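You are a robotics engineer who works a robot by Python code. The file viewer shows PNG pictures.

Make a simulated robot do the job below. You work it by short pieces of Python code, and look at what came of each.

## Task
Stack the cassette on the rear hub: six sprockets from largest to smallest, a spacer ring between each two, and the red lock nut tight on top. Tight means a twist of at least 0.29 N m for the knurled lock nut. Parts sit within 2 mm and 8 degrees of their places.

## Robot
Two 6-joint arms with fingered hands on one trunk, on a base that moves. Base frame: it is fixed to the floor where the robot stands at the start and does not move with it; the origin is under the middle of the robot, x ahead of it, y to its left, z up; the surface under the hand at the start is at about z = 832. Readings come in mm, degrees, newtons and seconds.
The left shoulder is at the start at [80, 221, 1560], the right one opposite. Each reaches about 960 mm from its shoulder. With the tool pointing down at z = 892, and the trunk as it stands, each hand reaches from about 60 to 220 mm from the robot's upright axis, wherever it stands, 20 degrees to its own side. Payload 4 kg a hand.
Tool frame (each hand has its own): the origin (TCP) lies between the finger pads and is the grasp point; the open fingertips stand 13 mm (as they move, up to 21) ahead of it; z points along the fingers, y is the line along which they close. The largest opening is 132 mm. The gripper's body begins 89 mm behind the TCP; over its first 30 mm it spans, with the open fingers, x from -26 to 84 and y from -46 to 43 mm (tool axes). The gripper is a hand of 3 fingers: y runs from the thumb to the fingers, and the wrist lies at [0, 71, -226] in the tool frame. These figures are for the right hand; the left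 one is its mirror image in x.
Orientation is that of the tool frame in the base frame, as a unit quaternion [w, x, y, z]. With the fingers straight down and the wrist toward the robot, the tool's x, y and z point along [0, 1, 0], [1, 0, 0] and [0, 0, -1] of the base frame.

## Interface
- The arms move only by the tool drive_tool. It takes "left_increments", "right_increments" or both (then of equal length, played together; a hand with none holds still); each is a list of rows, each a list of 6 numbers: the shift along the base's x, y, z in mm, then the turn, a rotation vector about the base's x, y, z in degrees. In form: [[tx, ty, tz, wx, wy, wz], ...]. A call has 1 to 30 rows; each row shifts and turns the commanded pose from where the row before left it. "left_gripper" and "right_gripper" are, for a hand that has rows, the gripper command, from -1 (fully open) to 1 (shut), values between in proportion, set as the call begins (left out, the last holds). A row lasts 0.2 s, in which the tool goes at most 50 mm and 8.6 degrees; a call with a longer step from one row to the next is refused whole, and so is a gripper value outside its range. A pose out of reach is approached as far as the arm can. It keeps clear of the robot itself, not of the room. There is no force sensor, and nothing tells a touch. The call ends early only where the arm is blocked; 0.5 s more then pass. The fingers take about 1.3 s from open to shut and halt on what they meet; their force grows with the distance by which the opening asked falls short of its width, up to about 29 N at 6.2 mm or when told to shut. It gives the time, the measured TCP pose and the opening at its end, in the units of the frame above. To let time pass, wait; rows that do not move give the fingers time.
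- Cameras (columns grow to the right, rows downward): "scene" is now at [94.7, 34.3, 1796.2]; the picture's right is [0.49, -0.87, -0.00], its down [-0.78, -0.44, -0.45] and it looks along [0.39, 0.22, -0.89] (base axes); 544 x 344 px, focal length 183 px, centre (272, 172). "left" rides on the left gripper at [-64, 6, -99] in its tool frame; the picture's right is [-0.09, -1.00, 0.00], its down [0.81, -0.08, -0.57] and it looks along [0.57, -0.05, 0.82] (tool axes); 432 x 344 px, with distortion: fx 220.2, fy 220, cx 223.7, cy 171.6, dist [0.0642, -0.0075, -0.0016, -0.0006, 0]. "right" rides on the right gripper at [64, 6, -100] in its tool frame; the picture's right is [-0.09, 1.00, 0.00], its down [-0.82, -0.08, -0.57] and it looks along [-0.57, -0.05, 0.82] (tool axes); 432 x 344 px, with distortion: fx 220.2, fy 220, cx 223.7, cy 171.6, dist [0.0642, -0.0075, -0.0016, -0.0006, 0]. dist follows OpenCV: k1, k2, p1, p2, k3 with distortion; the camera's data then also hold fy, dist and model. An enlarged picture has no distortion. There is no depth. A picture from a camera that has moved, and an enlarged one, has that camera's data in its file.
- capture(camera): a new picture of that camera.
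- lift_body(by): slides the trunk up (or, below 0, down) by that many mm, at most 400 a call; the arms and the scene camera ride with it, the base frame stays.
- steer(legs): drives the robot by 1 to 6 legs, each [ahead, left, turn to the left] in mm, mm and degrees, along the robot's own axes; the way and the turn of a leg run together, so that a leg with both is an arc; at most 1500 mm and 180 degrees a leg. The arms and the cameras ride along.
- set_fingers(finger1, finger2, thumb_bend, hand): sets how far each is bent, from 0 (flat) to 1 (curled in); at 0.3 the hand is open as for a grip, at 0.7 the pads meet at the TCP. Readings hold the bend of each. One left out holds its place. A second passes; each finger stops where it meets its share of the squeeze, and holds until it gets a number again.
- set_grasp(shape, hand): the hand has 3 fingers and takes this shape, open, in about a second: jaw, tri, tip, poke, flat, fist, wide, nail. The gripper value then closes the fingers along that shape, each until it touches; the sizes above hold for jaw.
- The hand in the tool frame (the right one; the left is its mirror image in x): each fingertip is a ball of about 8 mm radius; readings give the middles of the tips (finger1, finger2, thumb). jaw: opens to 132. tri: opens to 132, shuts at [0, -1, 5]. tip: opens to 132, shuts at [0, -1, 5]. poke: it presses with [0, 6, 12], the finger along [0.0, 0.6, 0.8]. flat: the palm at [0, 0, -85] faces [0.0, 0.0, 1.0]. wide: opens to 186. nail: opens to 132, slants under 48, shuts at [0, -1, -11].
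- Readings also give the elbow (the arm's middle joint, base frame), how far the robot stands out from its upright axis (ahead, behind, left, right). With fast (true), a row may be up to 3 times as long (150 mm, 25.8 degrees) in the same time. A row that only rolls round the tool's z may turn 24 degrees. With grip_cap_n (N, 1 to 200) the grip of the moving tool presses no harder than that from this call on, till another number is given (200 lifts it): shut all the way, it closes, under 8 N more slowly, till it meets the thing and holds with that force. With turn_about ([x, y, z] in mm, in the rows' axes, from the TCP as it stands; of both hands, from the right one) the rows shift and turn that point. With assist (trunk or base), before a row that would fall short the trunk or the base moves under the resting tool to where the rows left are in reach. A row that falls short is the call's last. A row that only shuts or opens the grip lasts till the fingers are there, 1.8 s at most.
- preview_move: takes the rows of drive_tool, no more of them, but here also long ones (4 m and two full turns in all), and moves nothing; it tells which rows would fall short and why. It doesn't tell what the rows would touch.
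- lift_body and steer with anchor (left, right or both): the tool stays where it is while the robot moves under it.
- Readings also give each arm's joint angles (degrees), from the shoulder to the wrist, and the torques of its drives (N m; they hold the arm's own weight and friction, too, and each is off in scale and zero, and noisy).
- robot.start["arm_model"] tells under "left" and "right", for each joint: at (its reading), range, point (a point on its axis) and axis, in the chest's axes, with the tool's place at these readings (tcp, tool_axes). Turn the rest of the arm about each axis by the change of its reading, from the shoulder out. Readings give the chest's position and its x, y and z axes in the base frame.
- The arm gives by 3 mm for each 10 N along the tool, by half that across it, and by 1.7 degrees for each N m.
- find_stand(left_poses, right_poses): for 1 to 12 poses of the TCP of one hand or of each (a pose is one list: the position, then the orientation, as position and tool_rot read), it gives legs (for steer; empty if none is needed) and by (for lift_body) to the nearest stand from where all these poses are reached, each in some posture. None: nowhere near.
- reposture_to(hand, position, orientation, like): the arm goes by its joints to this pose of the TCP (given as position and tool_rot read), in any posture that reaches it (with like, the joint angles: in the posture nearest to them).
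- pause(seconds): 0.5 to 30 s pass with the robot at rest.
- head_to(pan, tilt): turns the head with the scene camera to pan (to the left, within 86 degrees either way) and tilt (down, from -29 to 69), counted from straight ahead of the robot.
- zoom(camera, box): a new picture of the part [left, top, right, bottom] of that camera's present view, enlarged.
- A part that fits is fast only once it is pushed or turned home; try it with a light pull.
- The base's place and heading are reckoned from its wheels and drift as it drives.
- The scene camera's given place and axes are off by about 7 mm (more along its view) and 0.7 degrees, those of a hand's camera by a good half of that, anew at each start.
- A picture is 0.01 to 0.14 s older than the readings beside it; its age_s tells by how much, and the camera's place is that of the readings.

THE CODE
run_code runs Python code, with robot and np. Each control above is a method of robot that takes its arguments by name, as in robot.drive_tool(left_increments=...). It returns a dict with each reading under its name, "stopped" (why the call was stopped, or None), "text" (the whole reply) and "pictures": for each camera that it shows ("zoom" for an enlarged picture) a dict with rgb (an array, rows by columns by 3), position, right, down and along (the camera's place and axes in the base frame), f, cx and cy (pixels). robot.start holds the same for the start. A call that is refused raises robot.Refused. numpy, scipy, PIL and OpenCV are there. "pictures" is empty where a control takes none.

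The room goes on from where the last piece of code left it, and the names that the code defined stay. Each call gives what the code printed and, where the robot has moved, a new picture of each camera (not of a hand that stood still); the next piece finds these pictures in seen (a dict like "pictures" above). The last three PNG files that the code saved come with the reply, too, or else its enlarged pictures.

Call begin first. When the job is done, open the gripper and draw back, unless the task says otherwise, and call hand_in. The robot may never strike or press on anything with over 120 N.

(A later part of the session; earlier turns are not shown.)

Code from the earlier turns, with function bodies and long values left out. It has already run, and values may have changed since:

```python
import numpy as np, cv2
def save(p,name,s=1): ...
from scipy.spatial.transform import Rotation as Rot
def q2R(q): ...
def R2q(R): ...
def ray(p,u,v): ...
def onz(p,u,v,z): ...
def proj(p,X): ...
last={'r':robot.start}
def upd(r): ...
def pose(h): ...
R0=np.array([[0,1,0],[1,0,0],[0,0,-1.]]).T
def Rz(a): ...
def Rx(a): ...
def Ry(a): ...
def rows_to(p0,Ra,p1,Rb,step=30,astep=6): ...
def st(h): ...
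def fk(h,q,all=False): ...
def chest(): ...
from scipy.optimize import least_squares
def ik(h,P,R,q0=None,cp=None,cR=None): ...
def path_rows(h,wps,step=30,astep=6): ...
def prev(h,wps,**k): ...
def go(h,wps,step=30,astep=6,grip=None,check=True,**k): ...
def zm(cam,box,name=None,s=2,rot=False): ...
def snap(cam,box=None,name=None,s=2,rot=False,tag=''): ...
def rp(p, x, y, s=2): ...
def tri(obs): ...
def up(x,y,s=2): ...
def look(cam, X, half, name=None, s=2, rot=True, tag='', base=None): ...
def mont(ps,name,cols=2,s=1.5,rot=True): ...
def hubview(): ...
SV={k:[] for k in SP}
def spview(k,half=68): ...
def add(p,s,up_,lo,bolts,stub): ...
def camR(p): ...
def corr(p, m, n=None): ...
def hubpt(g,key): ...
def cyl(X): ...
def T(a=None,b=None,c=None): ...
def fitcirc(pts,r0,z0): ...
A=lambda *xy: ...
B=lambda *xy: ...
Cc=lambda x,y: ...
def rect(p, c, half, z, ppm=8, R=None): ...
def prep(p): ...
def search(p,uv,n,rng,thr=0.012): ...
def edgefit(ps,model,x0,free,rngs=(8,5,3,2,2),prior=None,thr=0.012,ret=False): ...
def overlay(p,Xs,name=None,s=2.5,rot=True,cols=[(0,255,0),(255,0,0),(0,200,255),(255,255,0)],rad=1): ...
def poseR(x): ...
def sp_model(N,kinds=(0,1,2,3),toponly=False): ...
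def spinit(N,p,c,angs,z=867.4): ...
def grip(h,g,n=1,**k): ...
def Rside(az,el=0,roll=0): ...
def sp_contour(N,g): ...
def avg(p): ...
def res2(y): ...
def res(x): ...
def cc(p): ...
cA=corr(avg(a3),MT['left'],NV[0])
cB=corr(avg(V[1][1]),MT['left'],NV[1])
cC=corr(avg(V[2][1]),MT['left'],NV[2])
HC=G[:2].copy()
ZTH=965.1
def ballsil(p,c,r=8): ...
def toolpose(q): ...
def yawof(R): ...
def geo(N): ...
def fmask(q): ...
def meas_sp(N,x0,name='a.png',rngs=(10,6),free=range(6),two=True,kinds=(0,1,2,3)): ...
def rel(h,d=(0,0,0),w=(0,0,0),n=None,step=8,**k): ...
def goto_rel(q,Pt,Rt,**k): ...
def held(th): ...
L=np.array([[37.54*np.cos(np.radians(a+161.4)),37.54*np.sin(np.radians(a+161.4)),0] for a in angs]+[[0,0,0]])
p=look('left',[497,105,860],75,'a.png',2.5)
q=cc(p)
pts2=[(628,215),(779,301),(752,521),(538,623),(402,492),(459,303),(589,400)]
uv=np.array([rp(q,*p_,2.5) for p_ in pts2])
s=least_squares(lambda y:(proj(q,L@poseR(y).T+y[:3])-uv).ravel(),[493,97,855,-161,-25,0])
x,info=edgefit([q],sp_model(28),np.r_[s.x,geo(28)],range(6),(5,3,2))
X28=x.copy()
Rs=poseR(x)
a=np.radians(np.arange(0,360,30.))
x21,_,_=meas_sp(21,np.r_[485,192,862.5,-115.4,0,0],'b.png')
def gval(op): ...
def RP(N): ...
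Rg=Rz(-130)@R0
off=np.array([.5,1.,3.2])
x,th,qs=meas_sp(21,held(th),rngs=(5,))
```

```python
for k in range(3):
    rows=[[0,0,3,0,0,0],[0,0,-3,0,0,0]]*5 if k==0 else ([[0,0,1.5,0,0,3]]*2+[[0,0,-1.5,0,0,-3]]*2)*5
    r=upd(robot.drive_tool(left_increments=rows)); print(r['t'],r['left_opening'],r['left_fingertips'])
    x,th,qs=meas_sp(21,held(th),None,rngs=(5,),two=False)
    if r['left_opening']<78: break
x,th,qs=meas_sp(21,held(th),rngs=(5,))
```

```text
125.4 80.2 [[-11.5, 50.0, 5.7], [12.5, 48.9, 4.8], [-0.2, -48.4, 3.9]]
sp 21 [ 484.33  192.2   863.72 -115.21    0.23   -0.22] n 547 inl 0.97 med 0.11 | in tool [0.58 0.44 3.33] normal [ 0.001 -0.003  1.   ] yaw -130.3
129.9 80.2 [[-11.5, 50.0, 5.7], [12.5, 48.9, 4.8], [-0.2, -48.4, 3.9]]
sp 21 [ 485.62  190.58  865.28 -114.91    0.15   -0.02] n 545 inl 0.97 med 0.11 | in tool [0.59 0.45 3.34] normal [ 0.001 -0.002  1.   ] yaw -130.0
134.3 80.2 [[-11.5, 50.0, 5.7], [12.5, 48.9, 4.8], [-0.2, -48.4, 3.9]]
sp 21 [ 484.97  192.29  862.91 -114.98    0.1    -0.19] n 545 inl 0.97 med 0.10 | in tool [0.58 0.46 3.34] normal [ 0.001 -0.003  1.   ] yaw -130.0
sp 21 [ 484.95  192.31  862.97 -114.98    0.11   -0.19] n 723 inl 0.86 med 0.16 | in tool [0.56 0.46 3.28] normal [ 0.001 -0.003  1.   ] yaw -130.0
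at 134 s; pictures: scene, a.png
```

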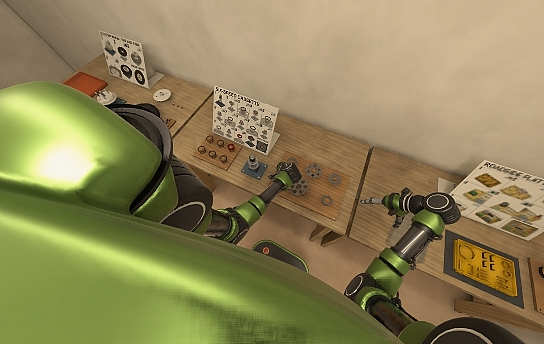

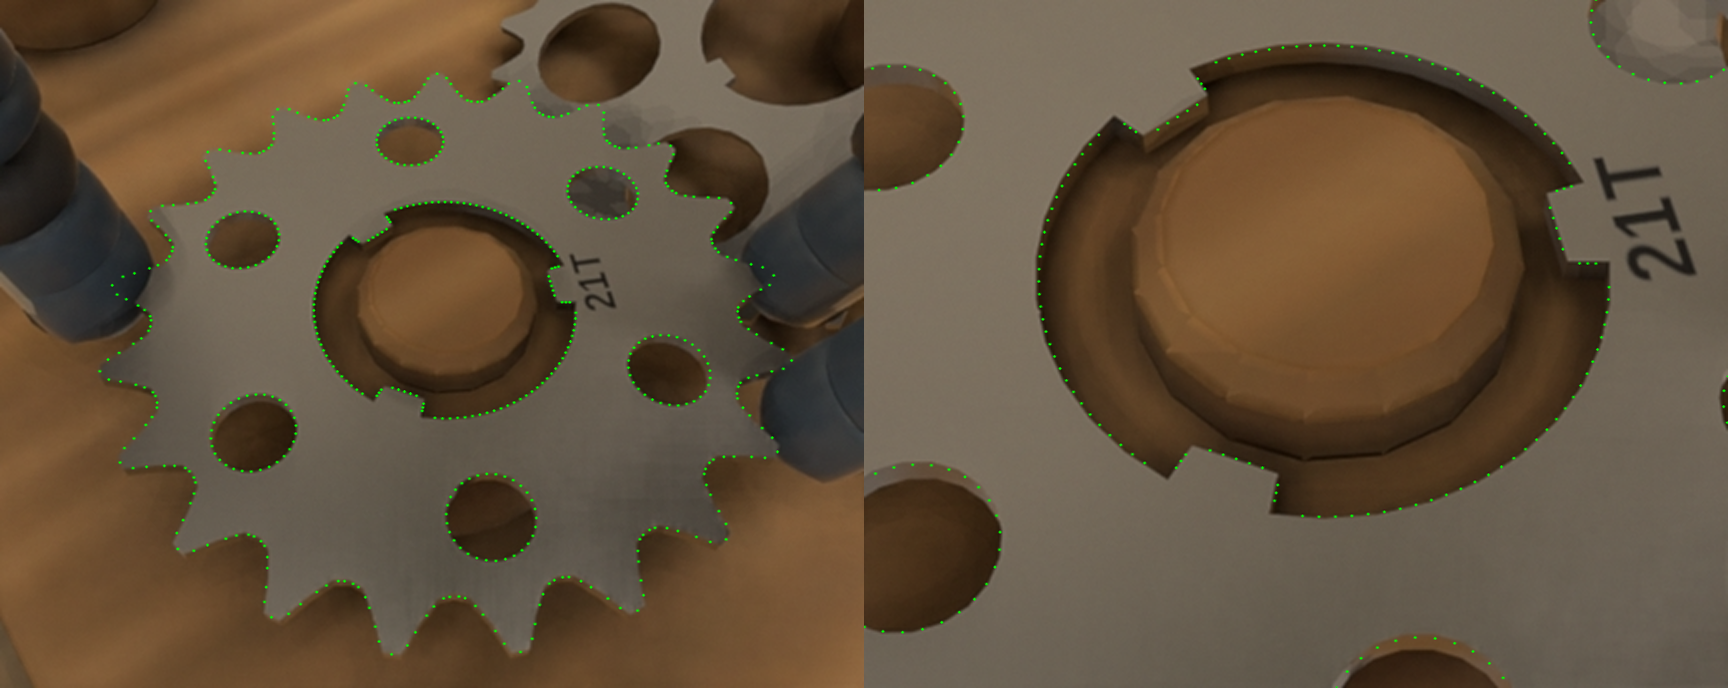

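```python
rel('left',[0,0,1.5])
grip('left',1,1,grip_cap_n=12)
x,th,qs=meas_sp(21,held(th),None,rngs=(5,),two=False)
for k in range(3):
    rows=([[0,0,1.5,0,0,0]]*2+[[0,0,-1.5,0,0,0]]*2)*2
    r=upd(robot.drive_tool(left_increments=rows)); print(r['t'],r['left_opening'],r['left_fingertips'])
    if r['left_opening']<78: grip('left',gval(100),1); break
    x,th,qs=meas_sp(21,held(th),None,rngs=(5,),two=False)
    if abs(th[0][2]-3.3)>.5: break
x,th,qs=meas_sp(21,held(th),rngs=(5,))
```

```text
1 open 80.2 [[-11.5, 50.0, 5.7], [12.5, 48.9, 4.8], [-0.2, -48.4, 3.9]] [0.45, 0.45, 0.46]
sp 21 [ 485.11  191.64  864.81 -115.05    0.08   -0.17] n 544 inl 0.98 med 0.11 | in tool [0.61 0.45 3.32] normal [ 0.001 -0.002  1.   ] yaw -130.1
137.3 80.2 [[-11.5, 50.0, 5.7], [12.5, 48.9, 4.8], [-0.2, -48.4, 3.9]]
sp 21 [ 485.89  191.94  864.58 -115.05    0.09   -0.17] n 547 inl 0.98 med 0.11 | in tool [0.6  0.45 3.34] normal [ 0.001 -0.002  1.   ] yaw -130.1
139.3 80.2 [[-11.5, 50.0, 5.7], [12.5, 48.9, 4.8], [-0.2, -48.4, 3.9]]
sp 21 [ 484.26  191.5   866.3  -115.11    0.12   -0.18] n 547 inl 0.97 med 0.11 | in tool [0.6  0.46 3.35] normal [ 0.001 -0.002  1.   ] yaw -130.2
141.2 80.2 [[-11.5, 50.0, 5.7], [12.5, 48.9, 4.8], [-0.2, -48.4, 3.9]]
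sp 21 [ 484.99  191.66  866.17 -115.05    0.07   -0.14] n 546 inl 0.97 med 0.11 | in tool [0.58 0.46 3.35] normal [ 0.001 -0.002  1.   ] yaw -130.1
sp 21 [ 484.97  191.68  866.25 -115.06    0.09   -0.13] n 728 inl 0.86 med 0.17 | in tool [0.56 0.45 3.28] normal [ 0.001 -0.002  1.   ] yaw -130.1
at 141 s; pictures: scene, a.png
```

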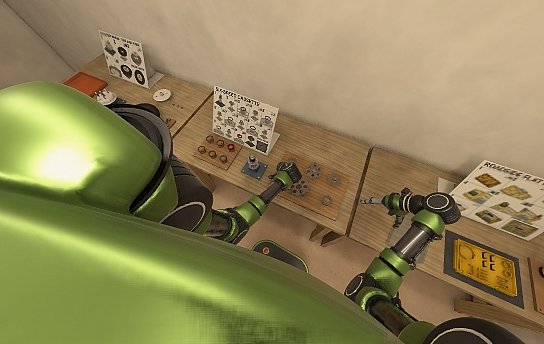

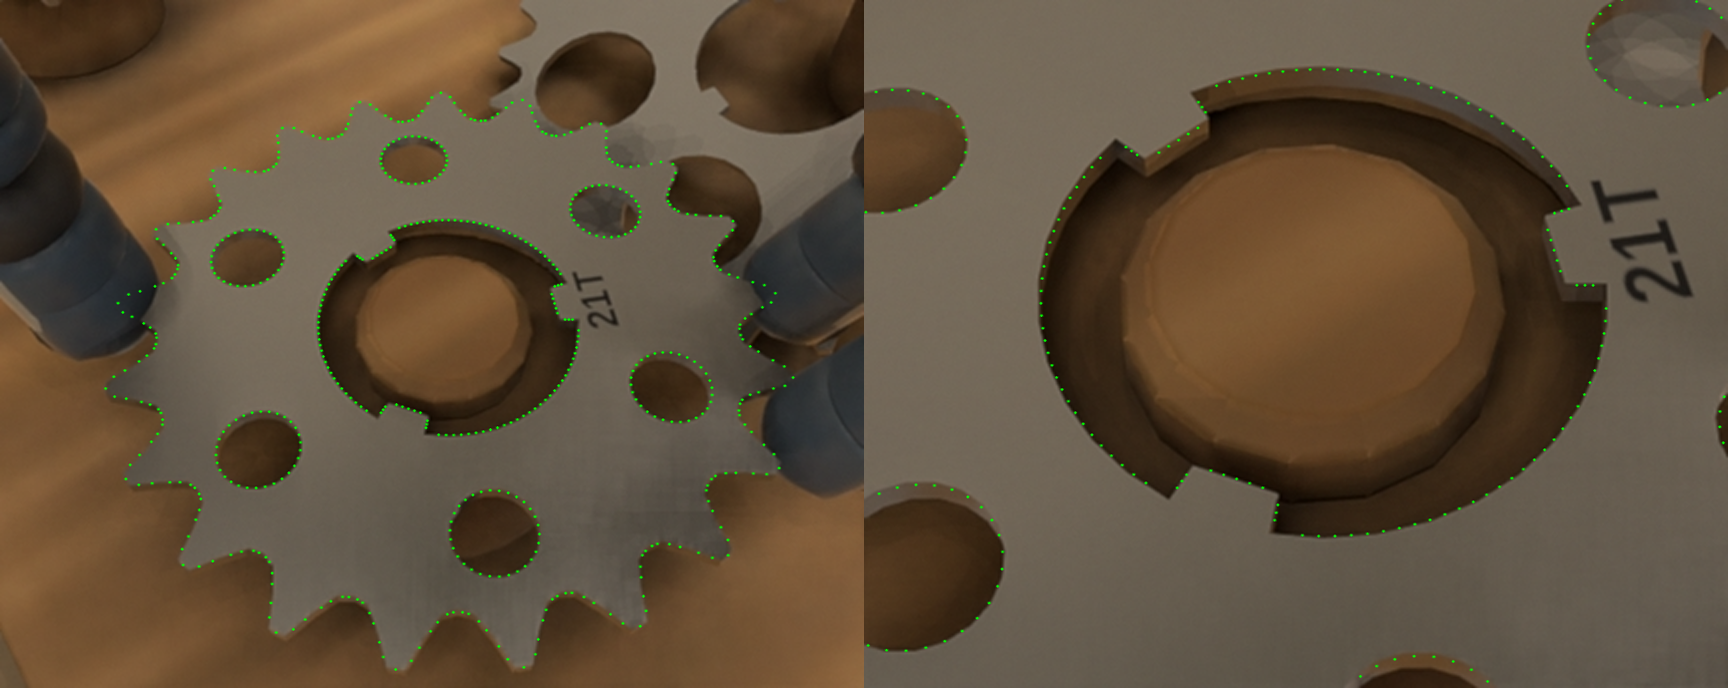

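```python
grip('left',gval(75),1,grip_cap_n=12)
for dz in (4,4,-4,-4):
    rel('left',[0,0,dz],step=2)
    x,th,qs=meas_sp(21,held(th),None,rngs=(5,),two=False)
rel('left',[0,0,862.2-x[2]],step=1)
x,th,qs=meas_sp(21,held(th),None,rngs=(5,),two=False)
grip('left',gval(100),1)
x,th,qs=meas_sp(21,held(th),None,rngs=(5,),two=False)
rel('left',[0,0,60],step=12)
n=poseR(X28)[:,2]; Rt=Rot.from_rotvec([X28[4],X28[5],0],degrees=True).as_matrix()
for yaw in list(range(-230,-140,10))+list(range(-50,40,10)):
    R=Rt@Rz(yaw)@R0; P=X28[:3]+n*3.3; q_,e=ik('left',P,R,q0=[-20,10,0,70,-20 if yaw<0 else 20,-90,max(-170,yaw+20)])
    q2_,e2=ik('left',P+n*50,R,q0=q_)
    tips=np.array([[-12,68,5],[12,68,5],[0,-69,4]])@R.T+P
    print(yaw,q_.round(),round(e,1),q2_[4:].round(),round(e2,1),tips[:,2].round())
```

```text
-0.13636363636363646 open 80.2 [[-11.5, 50.0, 5.7], [12.5, 48.9, 4.8], [-0.2, -48.4, 3.9]] [0.45, 0.45, 0.46]
sp 21 [ 485.2   190.3   870.38 -115.08    0.03   -0.18] n 545 inl 0.96 med 0.11 | in tool [0.62 0.44 3.37] normal [ 0.002 -0.002  1.   ] yaw -130.2
sp 21 [ 485.3   191.17  873.09 -115.05    0.03   -0.19] n 544 inl 0.97 med 0.10 | in tool [0.62 0.44 3.38] normal [ 0.001 -0.002  1.   ] yaw -130.1
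sp 21 [ 486.3   192.09  871.3  -115.05    0.04   -0.18] n 541 inl 0.96 med 0.11 | in tool [0.61 0.46 3.36] normal [ 0.001 -0.002  1.   ] yaw -130.1
sp 21 [ 487.02  191.98  866.14 -115.04    0.16   -0.2 ] n 544 inl 0.98 med 0.11 | in tool [0.6  0.45 3.34] normal [ 0.001 -0.002  1.   ] yaw -130.1
sp 21 [ 486.72  191.88  862.25 -115.13    0.12   -0.11] n 543 inl 0.98 med 0.11 | in tool [0.46 0.41 3.03] normal [ 0.    -0.001  1.   ] yaw -130.1
-0.5151515151515151 open 98.5 [[-11.8, 58.1, 5.2], [12.3, 59.2, 4.9], [0.1, -59.6, 4.2]] [0.4, 0.4, 0.4]
sp 21 [ 486.04  191.91  861.44 -115.07    0.05   -0.05] n 570 inl 0.97 med 0.11 | in tool [0.46 0.23 2.39] normal [0. 0. 1.] yaw -130.1
-230 [ -24.   -7.    0.   79.  -12.  -16. -172.] 133.4 [ -10.  -24. -172.] 142.9 [833. 840. 872.]
-220 [ -21.   -5.    0.   80.   -4.  -24. -172.] 111.6 [  -3.  -32. -172.] 119.3 [836. 844. 868.]
-210 [ -17.   -3.    0.   80.    2.  -30. -172.] 87.9 [   3.  -38. -172.] 94.0 [840. 848. 864.]
-200 [ -14.   -2.    0.   80.    7.  -34. -172.] 62.9 [   7.  -43. -172.] 67.4 [844. 853. 860.]
-190 [ -10.   -0.    0.   78.   11.  -37. -172.] 37.1 [  12.  -45. -172.] 40.0 [848. 857. 856.]
-180 [  -7.    1.    0.   77.   16.  -38. -172.] 10.7 [  15.  -47. -172.] 12.1 [853. 861. 851.]
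-170 [  -7.    1.    0.   76.   10.  -40. -161.] 0.0 [  11.  -48. -163.] 0.0 [857. 866. 847.]
-160 [  -9.    2.    0.   76.    0.  -43. -144.] 0.0 [   2.  -52. -148.] 0.0 [861. 869. 843.]
-150 [ -10.    3.    0.   76.   -8.  -48. -130.] 0.0 [  -5.  -56. -135.] 0.0 [866. 873. 839.]
-50 [ -10.   22.    0.   49.   -5. -100.  -45.] 0.0 [  -7. -110.  -49.] 0.0 [874. 867. 837.]
-40 [  -9.   25.    0.   45.   -1. -102.  -38.] 0.0 [  -2. -113.  -40.] 0.0 [871. 863. 841.]
-30 [  -8.   27.    0.   41.    4. -104.  -30.] 0.0 [   3. -115.  -31.] 0.9 [867. 859. 845.]
-20 [  -7.   28.    0.   37.    9. -105.  -22.] 0.0 [   8. -115.  -23.] 6.8 [863. 855. 849.]
-10 [  -5.   30.    0.   33.   14. -105.  -14.] 0.0 [  14. -115.  -14.] 9.9 [859. 850. 853.]
0 [  -4.   31.    0.   30.   20. -105.   -7.] 0.0 [  20. -115.   -5.] 10.7 [855. 846. 858.]
10 [  -3.   32.    0.   28.   25. -104.    1.] 0.0 [  26. -115.    4.] 9.4 [850. 842. 862.]
20 [  -1.   32.    0.   28.   31. -103.    9.] 0.0 [  32. -115.   14.] 5.8 [846. 838. 866.]
30 [  -0.   31.    0.   29.   37. -103.   17.] 0.0 [  38. -115.   24.] 0.0 [842. 835. 870.]
at 149 s; pictures: scene, left, 301_zoom.png, 304_zoom.png, 307_zoom.png
```

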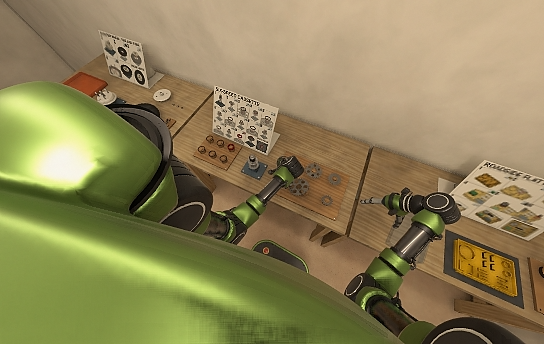

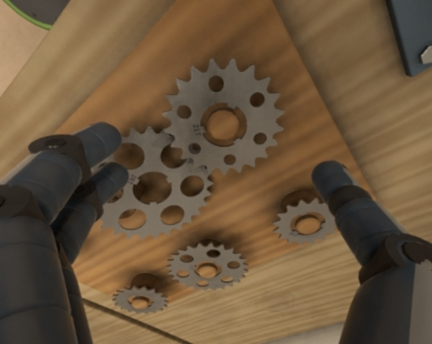

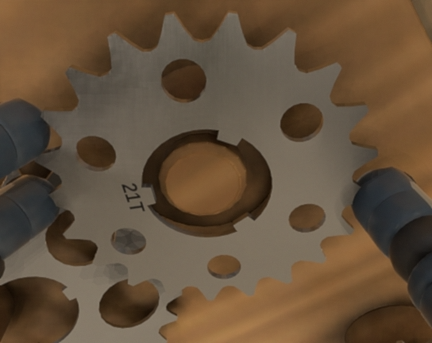

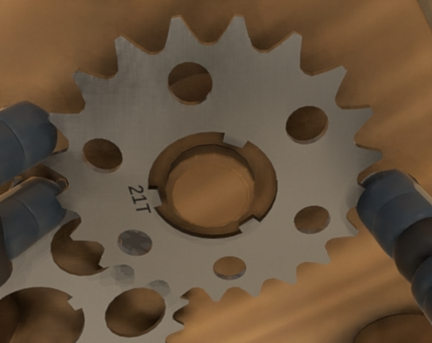

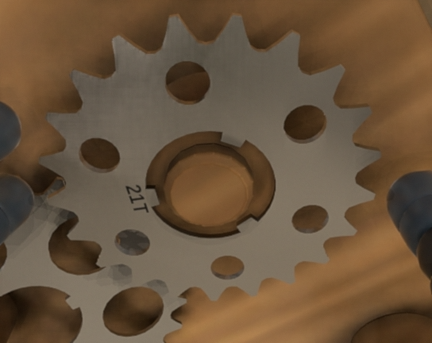

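```python
grip('left',-1,1)
Rg=Rt@Rz(-170)@R0
r=go('left',[([495,150,945],Rz(-150)@R0),(X28[:3]+n*70,Rg),(X28[:3]+n*30,Rg)],step=20,astep=5)
st('left')
x,th,qs=meas_sp(28,X28,None)
off=np.array([.5,.5,2.7])
goto_rel(qs[0],x[:3]-Rg@off+n*10,Rg,step=4)
x,th,qs=meas_sp(28,x,None)
goto_rel(qs[0],x[:3]-Rg@off,Rg,step=3)
x,th,qs=meas_sp(28,x)
```

```text
-1 open 131.2 [[-11.6, 73.9, 5.7], [12.1, 73.9, 5.0], [-0.5, -74.2, 4.2]] [0.3, 0.3, 0.3]
left t 152.5 p [504.3 111.9 881.6] z [-0.052 -0.372 -0.927] y [-0.983 -0.146  0.114] open 131.7 q [-5.6, -0.8, 0.0, 82.7, 10.8, -44.6, -162.2]
sp 28 [ 502.24   99.83  856.24 -163.36  -22.04    3.08] n 758 inl 0.92 med 0.20 | in tool [ 1.54  0.58 28.02] normal [0.003 0.001 1.   ] yaw -171.5
 move [ -0.72  -6.69 -13.8 ] [ 0.1  -0.04  0.3 ]
sp 28 [ 503.57   99.51  856.49 -163.31  -21.93    3.06] n 766 inl 0.90 med 0.22 | in tool [-0.71 -0.49 11.79] normal [0.001 0.004 1.   ] yaw -170.9
 move [ 0.31 -2.12 -8.97] [ 0.01 -0.07 -0.3 ]
sp 28 [ 503.33  100.03  856.3  -163.31  -21.94    3.05] n 769 inl 0.90 med 0.22 | in tool [0.95 1.   3.76] normal [0.005 0.006 1.   ] yaw -171.4
at 155 s; pictures: scene, left, a.png
```

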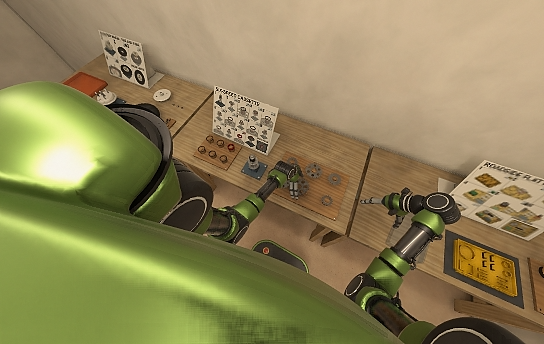

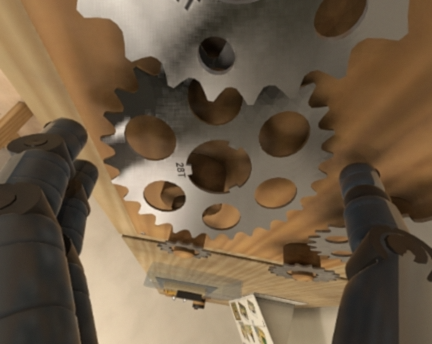

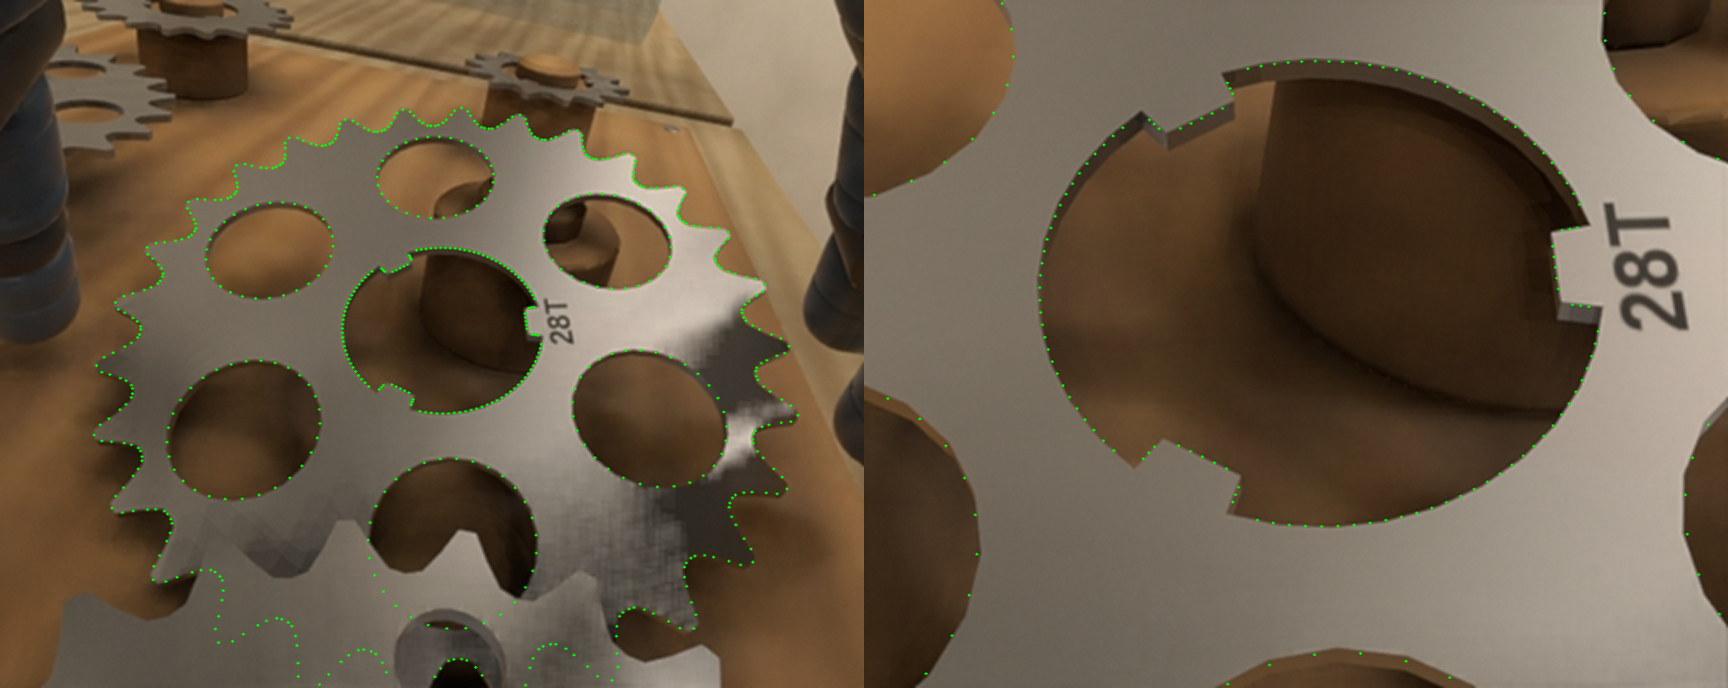

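```python
off=np.array([.7,1.2,2.6])
goto_rel(qs[0],x[:3]-Rg@off,Rg,step=3)
x,th,qs=meas_sp(28,x,None)
grip('left',gval(122),1,grip_cap_n=15)
grip('left',gval(103),1,grip_cap_n=15)
x,th,qs=meas_sp(28,x,None)
x,th,qs=meas_sp(28,x)
```

```text
move [ 0.19 -0.61 -1.02] [-0.21  0.26  0.19]
sp 28 [ 503.46   99.66  855.63 -163.31  -21.93    2.98] n 769 inl 0.90 med 0.21 | in tool [0.7  1.29 2.  ] normal [0.002 0.002 1.   ] yaw -171.0
-0.8484848484848484 open 120.4 [[-12.4, 64.3, 7.5], [12.2, 65.4, 7.5], [-0.2, -62.1, 6.0]] [0.36, 0.35, 0.34]
-0.5606060606060606 open 119.4 [[-12.4, 64.3, 7.5], [12.4, 63.4, 6.7], [0.0, -61.1, 6.8]] [0.36, 0.36, 0.35]
sp 28 [ 502.16  101.26  855.34 -163.08  -21.67    2.64] n 712 inl 0.90 med 0.22 | in tool [-0.99  2.21  1.45] normal [-0.002 -0.004  1.   ] yaw -170.8
sp 28 [ 502.15  101.28  855.37 -163.1   -21.69    2.68] n 716 inl 0.91 med 0.21 | in tool [-1.01  2.21  1.42] normal [-0.002 -0.004  1.   ] yaw -170.8
at 158 s; pictures: scene, left, a.png
```

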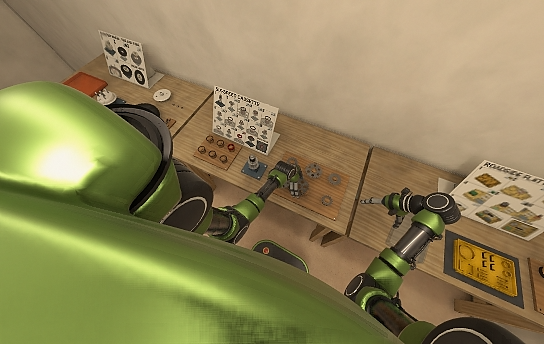

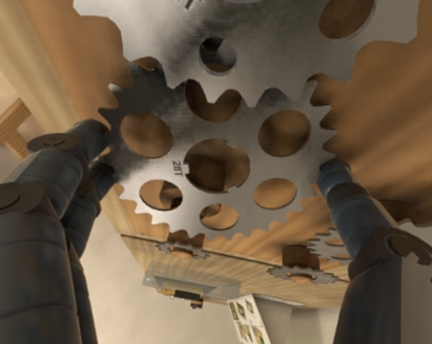

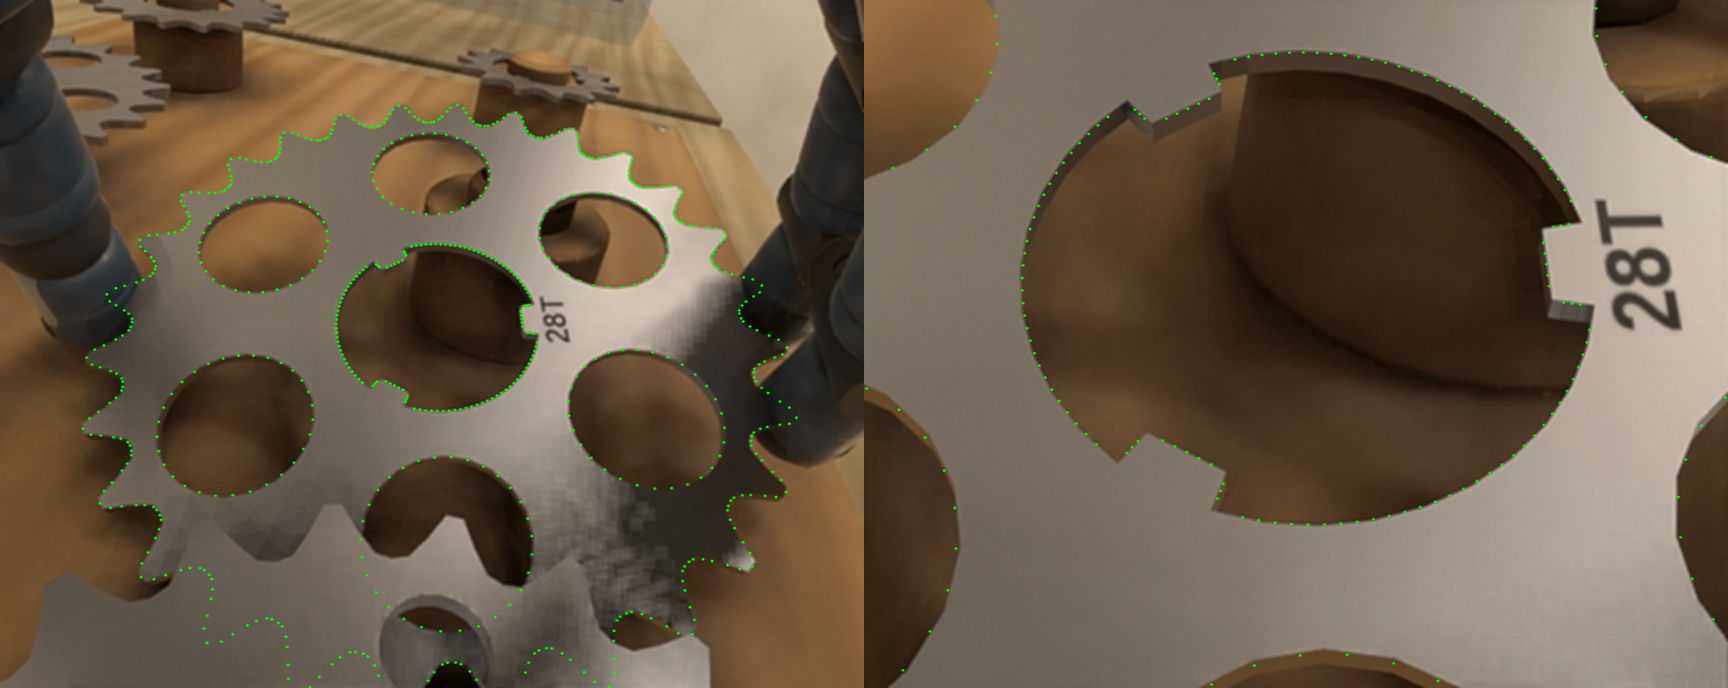

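```python
def hm(N,name=None):
    global x,th,qs
    x,th,qs=meas_sp(N,held(th),name,rngs=(6,),two=name is not None)
    r=last['r']; print('   open',r['left_opening'],r['left_fingertips'])
for d in ([0,-.5,2],[0,-1,2],[0,-2,2]):
    rel('left',d,step=1); hm(28)
hm(28,'a.png')
```

```text
sp 28 [ 501.19  100.75  857.99 -163.03  -21.5     2.65] n 569 inl 0.94 med 0.17 | in tool [-1.1   2.21  1.54] normal [-0.005 -0.005  1.   ] yaw -170.8
   open 119.3 [[-12.0, 63.1, 7.3], [12.4, 63.4, 6.7], [-0.3, -61.9, 5.8]]
sp 28 [ 501.55   99.55  860.62 -163.06  -21.59    2.73] n 560 inl 0.94 med 0.17 | in tool [-1.07  2.18  1.54] normal [-0.004 -0.005  1.   ] yaw -170.9
   open 119.3 [[-12.0, 63.1, 7.3], [12.4, 63.4, 6.7], [-0.3, -61.9, 5.8]]
sp 28 [ 502.35   98.21  862.78 -163.09  -21.55    2.76] n 577 inl 0.93 med 0.18 | in tool [-1.07  2.2   1.55] normal [-0.004 -0.005  1.   ] yaw -170.9
   open 119.3 [[-12.0, 63.1, 7.3], [12.4, 63.4, 6.7], [-0.3, -61.9, 5.8]]
sp 28 [ 502.4    98.21  862.83 -163.1   -21.57    2.82] n 732 inl 0.88 med 0.22 | in tool [-1.05  2.15  1.51] normal [-0.004 -0.004  1.   ] yaw -170.9
   open 119.3 [[-12.0, 63.1, 7.3], [12.4, 63.4, 6.7], [-0.3, -61.9, 5.8]]
at 160 s; pictures: scene, left, a.png
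```

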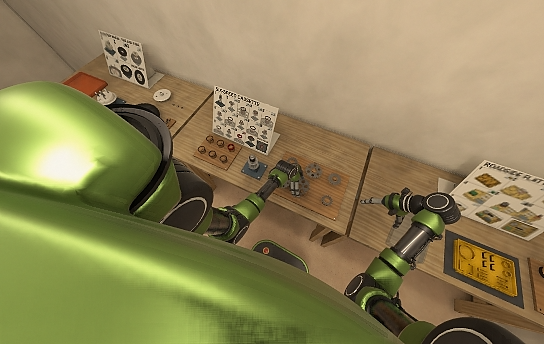

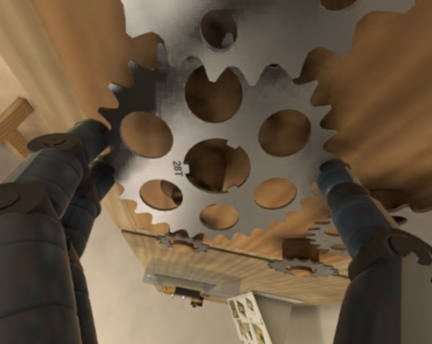

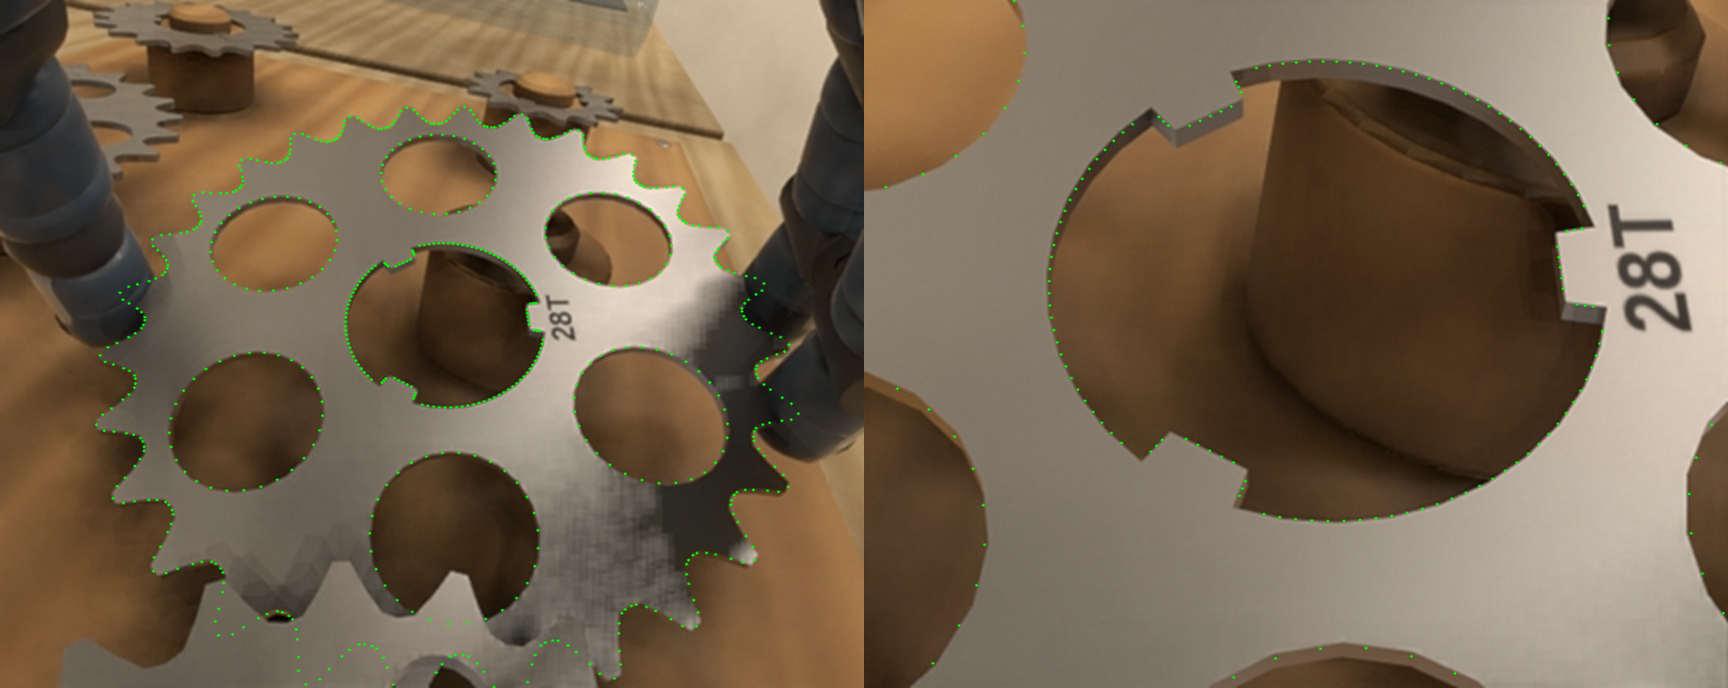

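```python
rel('left',[-5,-18,11],step=3); hm(28)
def place_pose(th,c,ang):
    # tool pose that puts the held part level at c with label angle ang
    t,Rr=th; R=Rz(ang)@Rr.T; return np.array(c)-R@t,R
P,R=place_pose(th,[495,66,888],-163)
go('left',[(P,R)],step=3,astep=2); hm(28)
P,R=place_pose(th,[493.3,57.4,876],-163)
go('left',[(P,R)],step=3,astep=2); hm(28,'a.png')
```

```text
sp 28 [ 496.57   79.74  873.63 -163.04  -21.58    2.66] n 597 inl 0.91 med 0.20 | in tool [-1.07  2.18  1.59] normal [-0.004 -0.005  1.   ] yaw -170.8
   open 119.3 [[-12.0, 63.1, 7.3], [12.4, 63.4, 6.7], [-0.3, -61.9, 5.8]]
sp 28 [ 495.04   65.93  888.92 -163.31   -0.09   -0.04] n 598 inl 0.97 med 0.17 | in tool [-0.96  2.21  1.76] normal [-0.003 -0.005  1.   ] yaw -169.8
   open 119.3 [[-12.0, 63.1, 7.3], [12.4, 63.4, 6.7], [-0.3, -61.9, 5.8]]
sp 28 [ 493.77   58.35  876.8  -163.28   -0.24    0.12] n 738 inl 0.91 med 0.22 | in tool [-0.98  2.17  1.61] normal [-0.003 -0.003  1.   ] yaw -169.8
   open 119.3 [[-12.0, 63.1, 7.3], [12.4, 63.4, 6.7], [-0.3, -61.9, 5.8]]
at 167 s; pictures: scene, left, a.png
```

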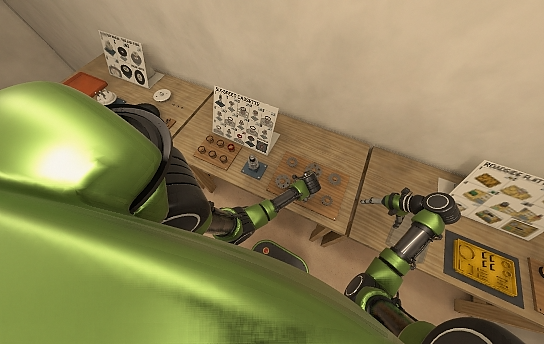

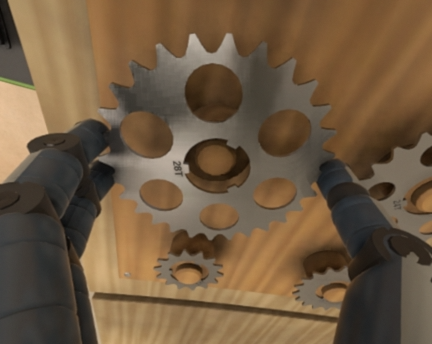

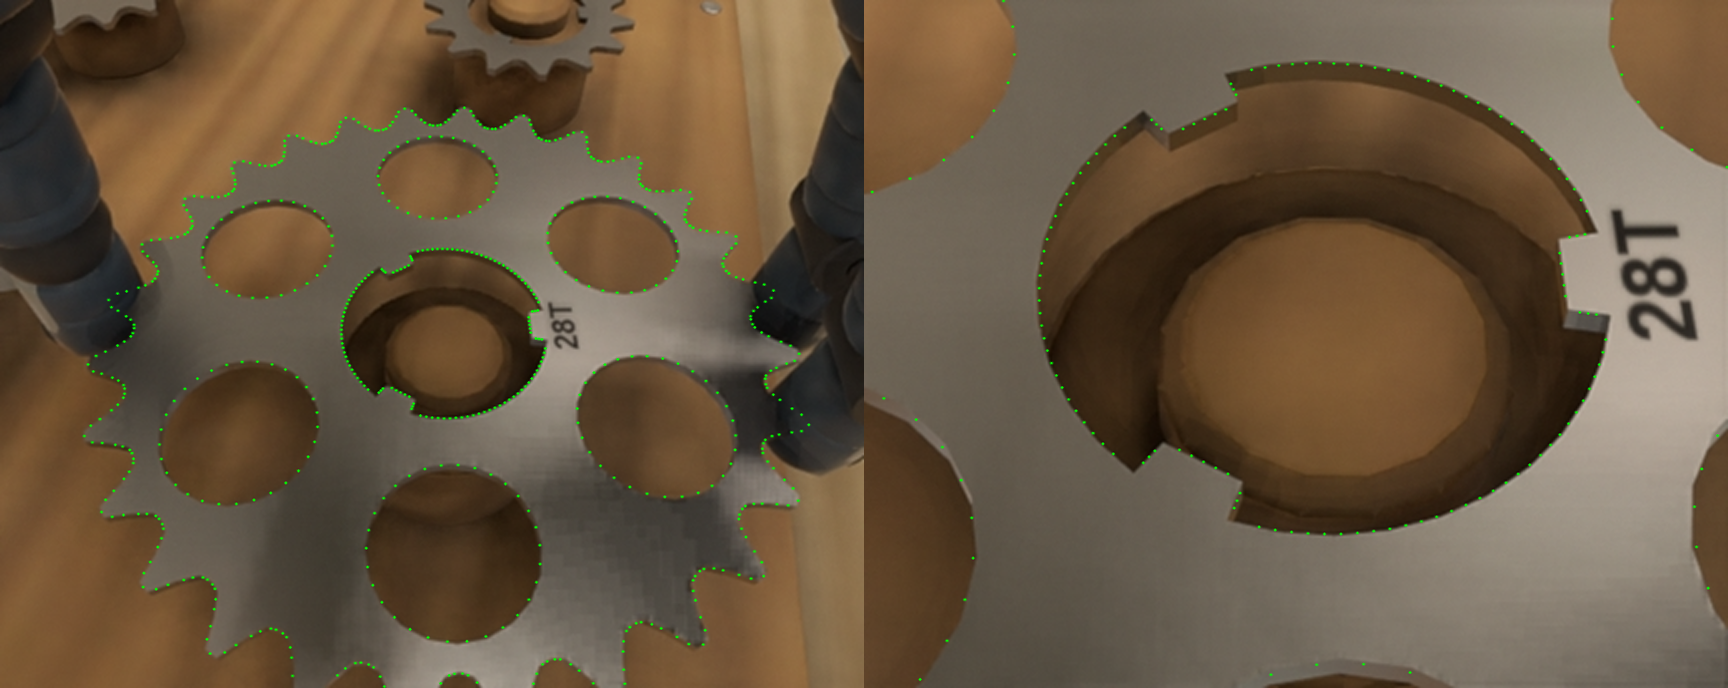

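```python
rel('left',[-.5,-.9,-7],step=2); hm(28)
rel('left',[493.3-x[0],57.4-x[1],863.2-x[2]],step=2); hm(28)
grip('left',-1,1)
x,th,qs=meas_sp(28,held(th),'a.png')
def arcs_model(arcs,npt=40):
    # x: cx,cy,z0,ang,tx,ty, extra... ; arcs: (r, dz, a_from, a_to) angles from the camera's side, r/dz may be ('i',index)
    def m(x,p,aux):
        R=poseR(np.r_[x[:3],0,x[4:6]])
        if aux is None: d=p['position']-x[:3]; aux=np.arctan2(d[1],d[0])
        X=[];Tn=[]
        for r,dz,a0,a1 in arcs:
            r=x[r[1]] if isinstance(r,tuple) else r; dz=x[dz[1]] if isinstance(dz,tuple) else dz
            a=aux+np.radians(np.linspace(a0,a1,max(4,int(npt*(a1-a0)/180))))
            X.append(np.c_[r*np.cos(a),r*np.sin(a),0*a+dz]); Tn.append(np.c_[-np.sin(a),np.cos(a),0*a])
        X=np.vstack(X)@R.T+x[:3]; return X,np.vstack(Tn)@R.T,np.ones(len(X),bool),aux
    return m
q=cc(SV['21'][1]); x21,_=edgefit([cc(SV['21'][0]),q],sp_model(21),np.r_[485,192,862.5,-115.4,0,0,geo(21)],range(6))
PM=arcs_model([(('i',6),('i',7),90,270),(('i',6),-2,-50,50)])
y,info=edgefit([q],PM,np.r_[x21[:6],12,3.5],[0,1,6,7],(10,6,3,2)); print(x21[:3],y.round(2),info)
overlay(q,[PM(y,q,None)[0]],'b.png',2)
```

```text
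sp 28 [ 492.67   57.73  869.7  -163.28   -0.25   -0.12] n 602 inl 0.97 med 0.17 | in tool [-1.01  2.23  1.64] normal [-0.003 -0.005  1.   ] yaw -169.8
   open 119.3 [[-12.0, 63.1, 7.3], [12.4, 63.4, 6.7], [-0.3, -61.9, 5.8]]
sp 28 [ 494.38   57.16  862.93 -163.21   -0.23   -0.01] n 596 inl 0.98 med 0.13 | in tool [-1.06  2.22  1.63] normal [-0.003 -0.005  1.   ] yaw -169.7
   open 119.3 [[-12.0, 63.1, 7.3], [12.4, 63.4, 6.7], [-0.3, -61.9, 5.8]]
-1 open 131.3 [[-11.7, 73.9, 5.9], [12.1, 74.4, 4.9], [0.3, -73.7, 3.8]] [0.3, 0.3, 0.31]
sp 28 [ 493.94   57.71  862.34 -163.44   -0.02   -0.03] n 802 inl 0.93 med 0.17 | in tool [-0.79  1.72  1.41] normal [-0.006 -0.005  1.   ] yaw -169.8
[485.18949032 192.51772948 862.28349579] [ 485.19  192.54  862.28 -115.43   -0.04   -0.19   11.84    3.3 ] n 62 inl 0.73 med 0.39
at 171 s; pictures: scene, left, a.png, b.png
```

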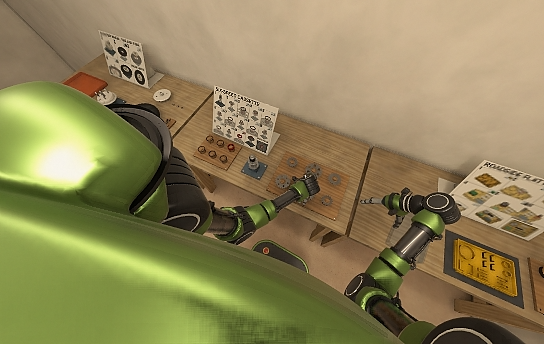

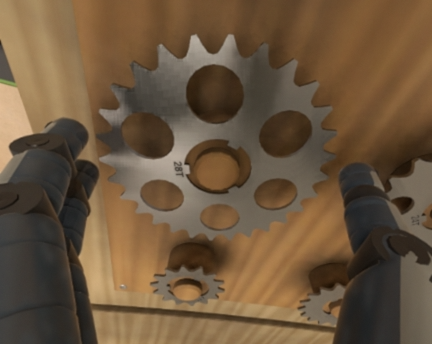

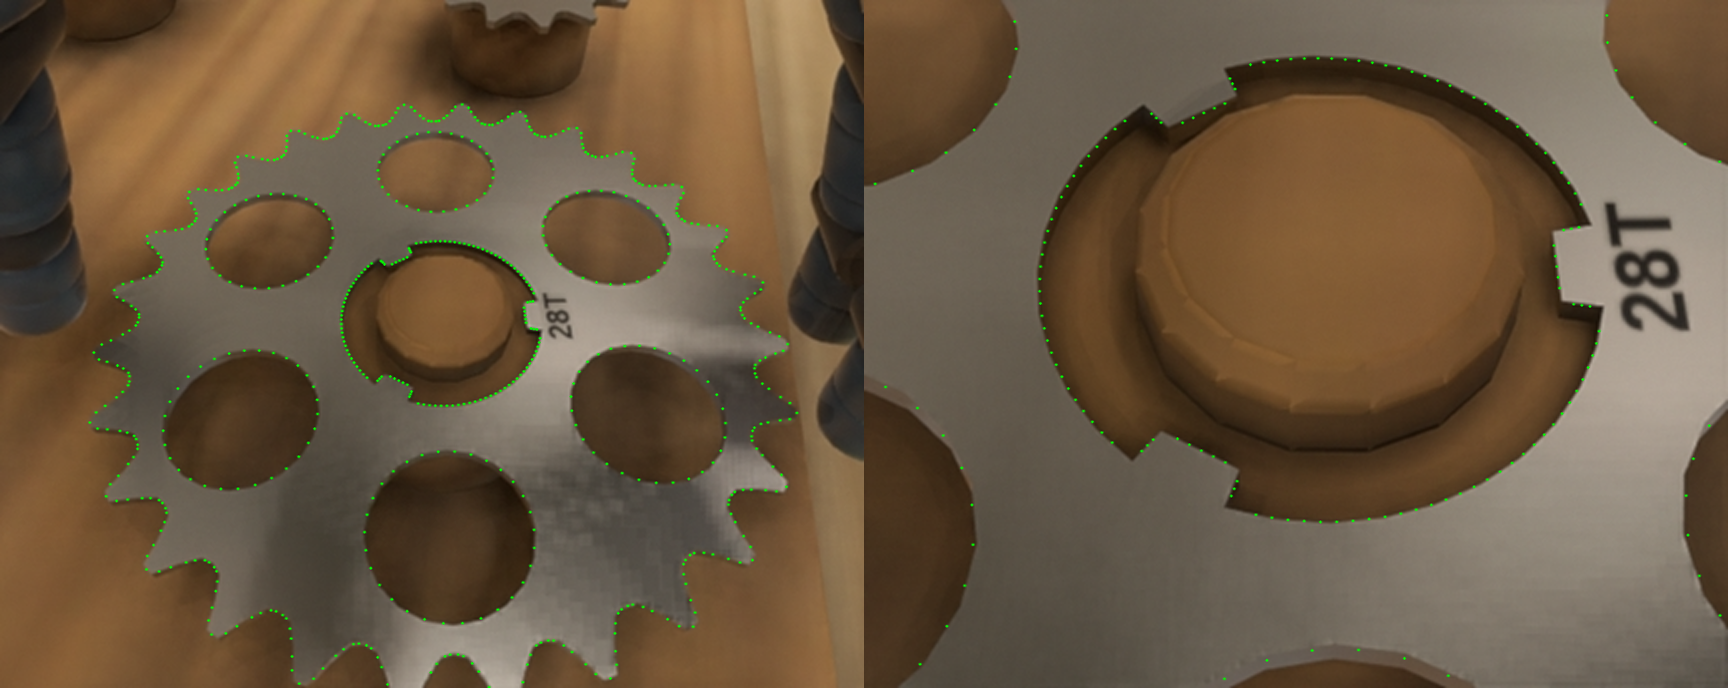

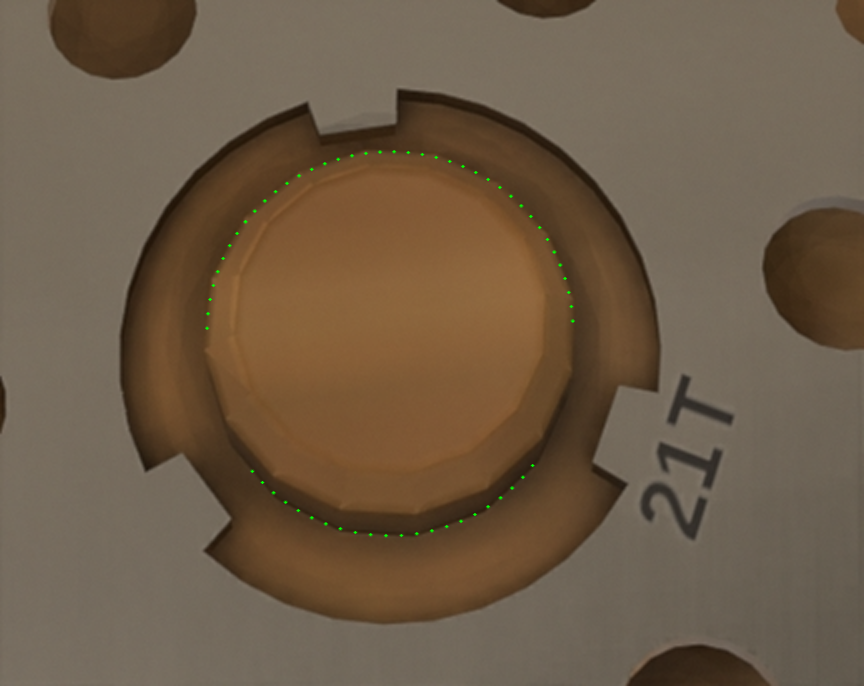

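```python
I=lambda k:('i',k)
# origin: thread top
arcs=[(I(6),I(7),95,265),(I(8),I(9),-70,70),(I(10),0,-60,60),(I(11),I(12),-50,50)]
HM=arcs_model(arcs,50)
y0=np.r_[HC,ZTH,0,0,0, 14.54,-1.9, 14.6,-6.5, 12.6, 4,8.1]
y,info=edgefit([cA,cB,cC],HM,y0,[6,7,8,9,10,12],(6,4,2,2),thr=.008); print(y.round(2),info)
mont([overlay(q,[HM(y,q,None)[0]],None,2,rad=1) for q in (cA,cB,cC)],'a.png',3,1.5,False)
for q in (cA,cB,cC):
    print(edgefit([q],HM,y,[0,1,2],(4,2,2),thr=.008)[0][:3].round(2))
```

```text
[492.64 388.19 965.1    0.     0.     0.    14.68  -2.04  14.65  -7.01  12.61   4.     8.07] n 433 inl 0.92 med 0.26
[492.81 388.23 964.9 ]
[492.59 388.23 965.15]
[492.61 388.17 965.14]
at 171 s; pictures: a.png
```

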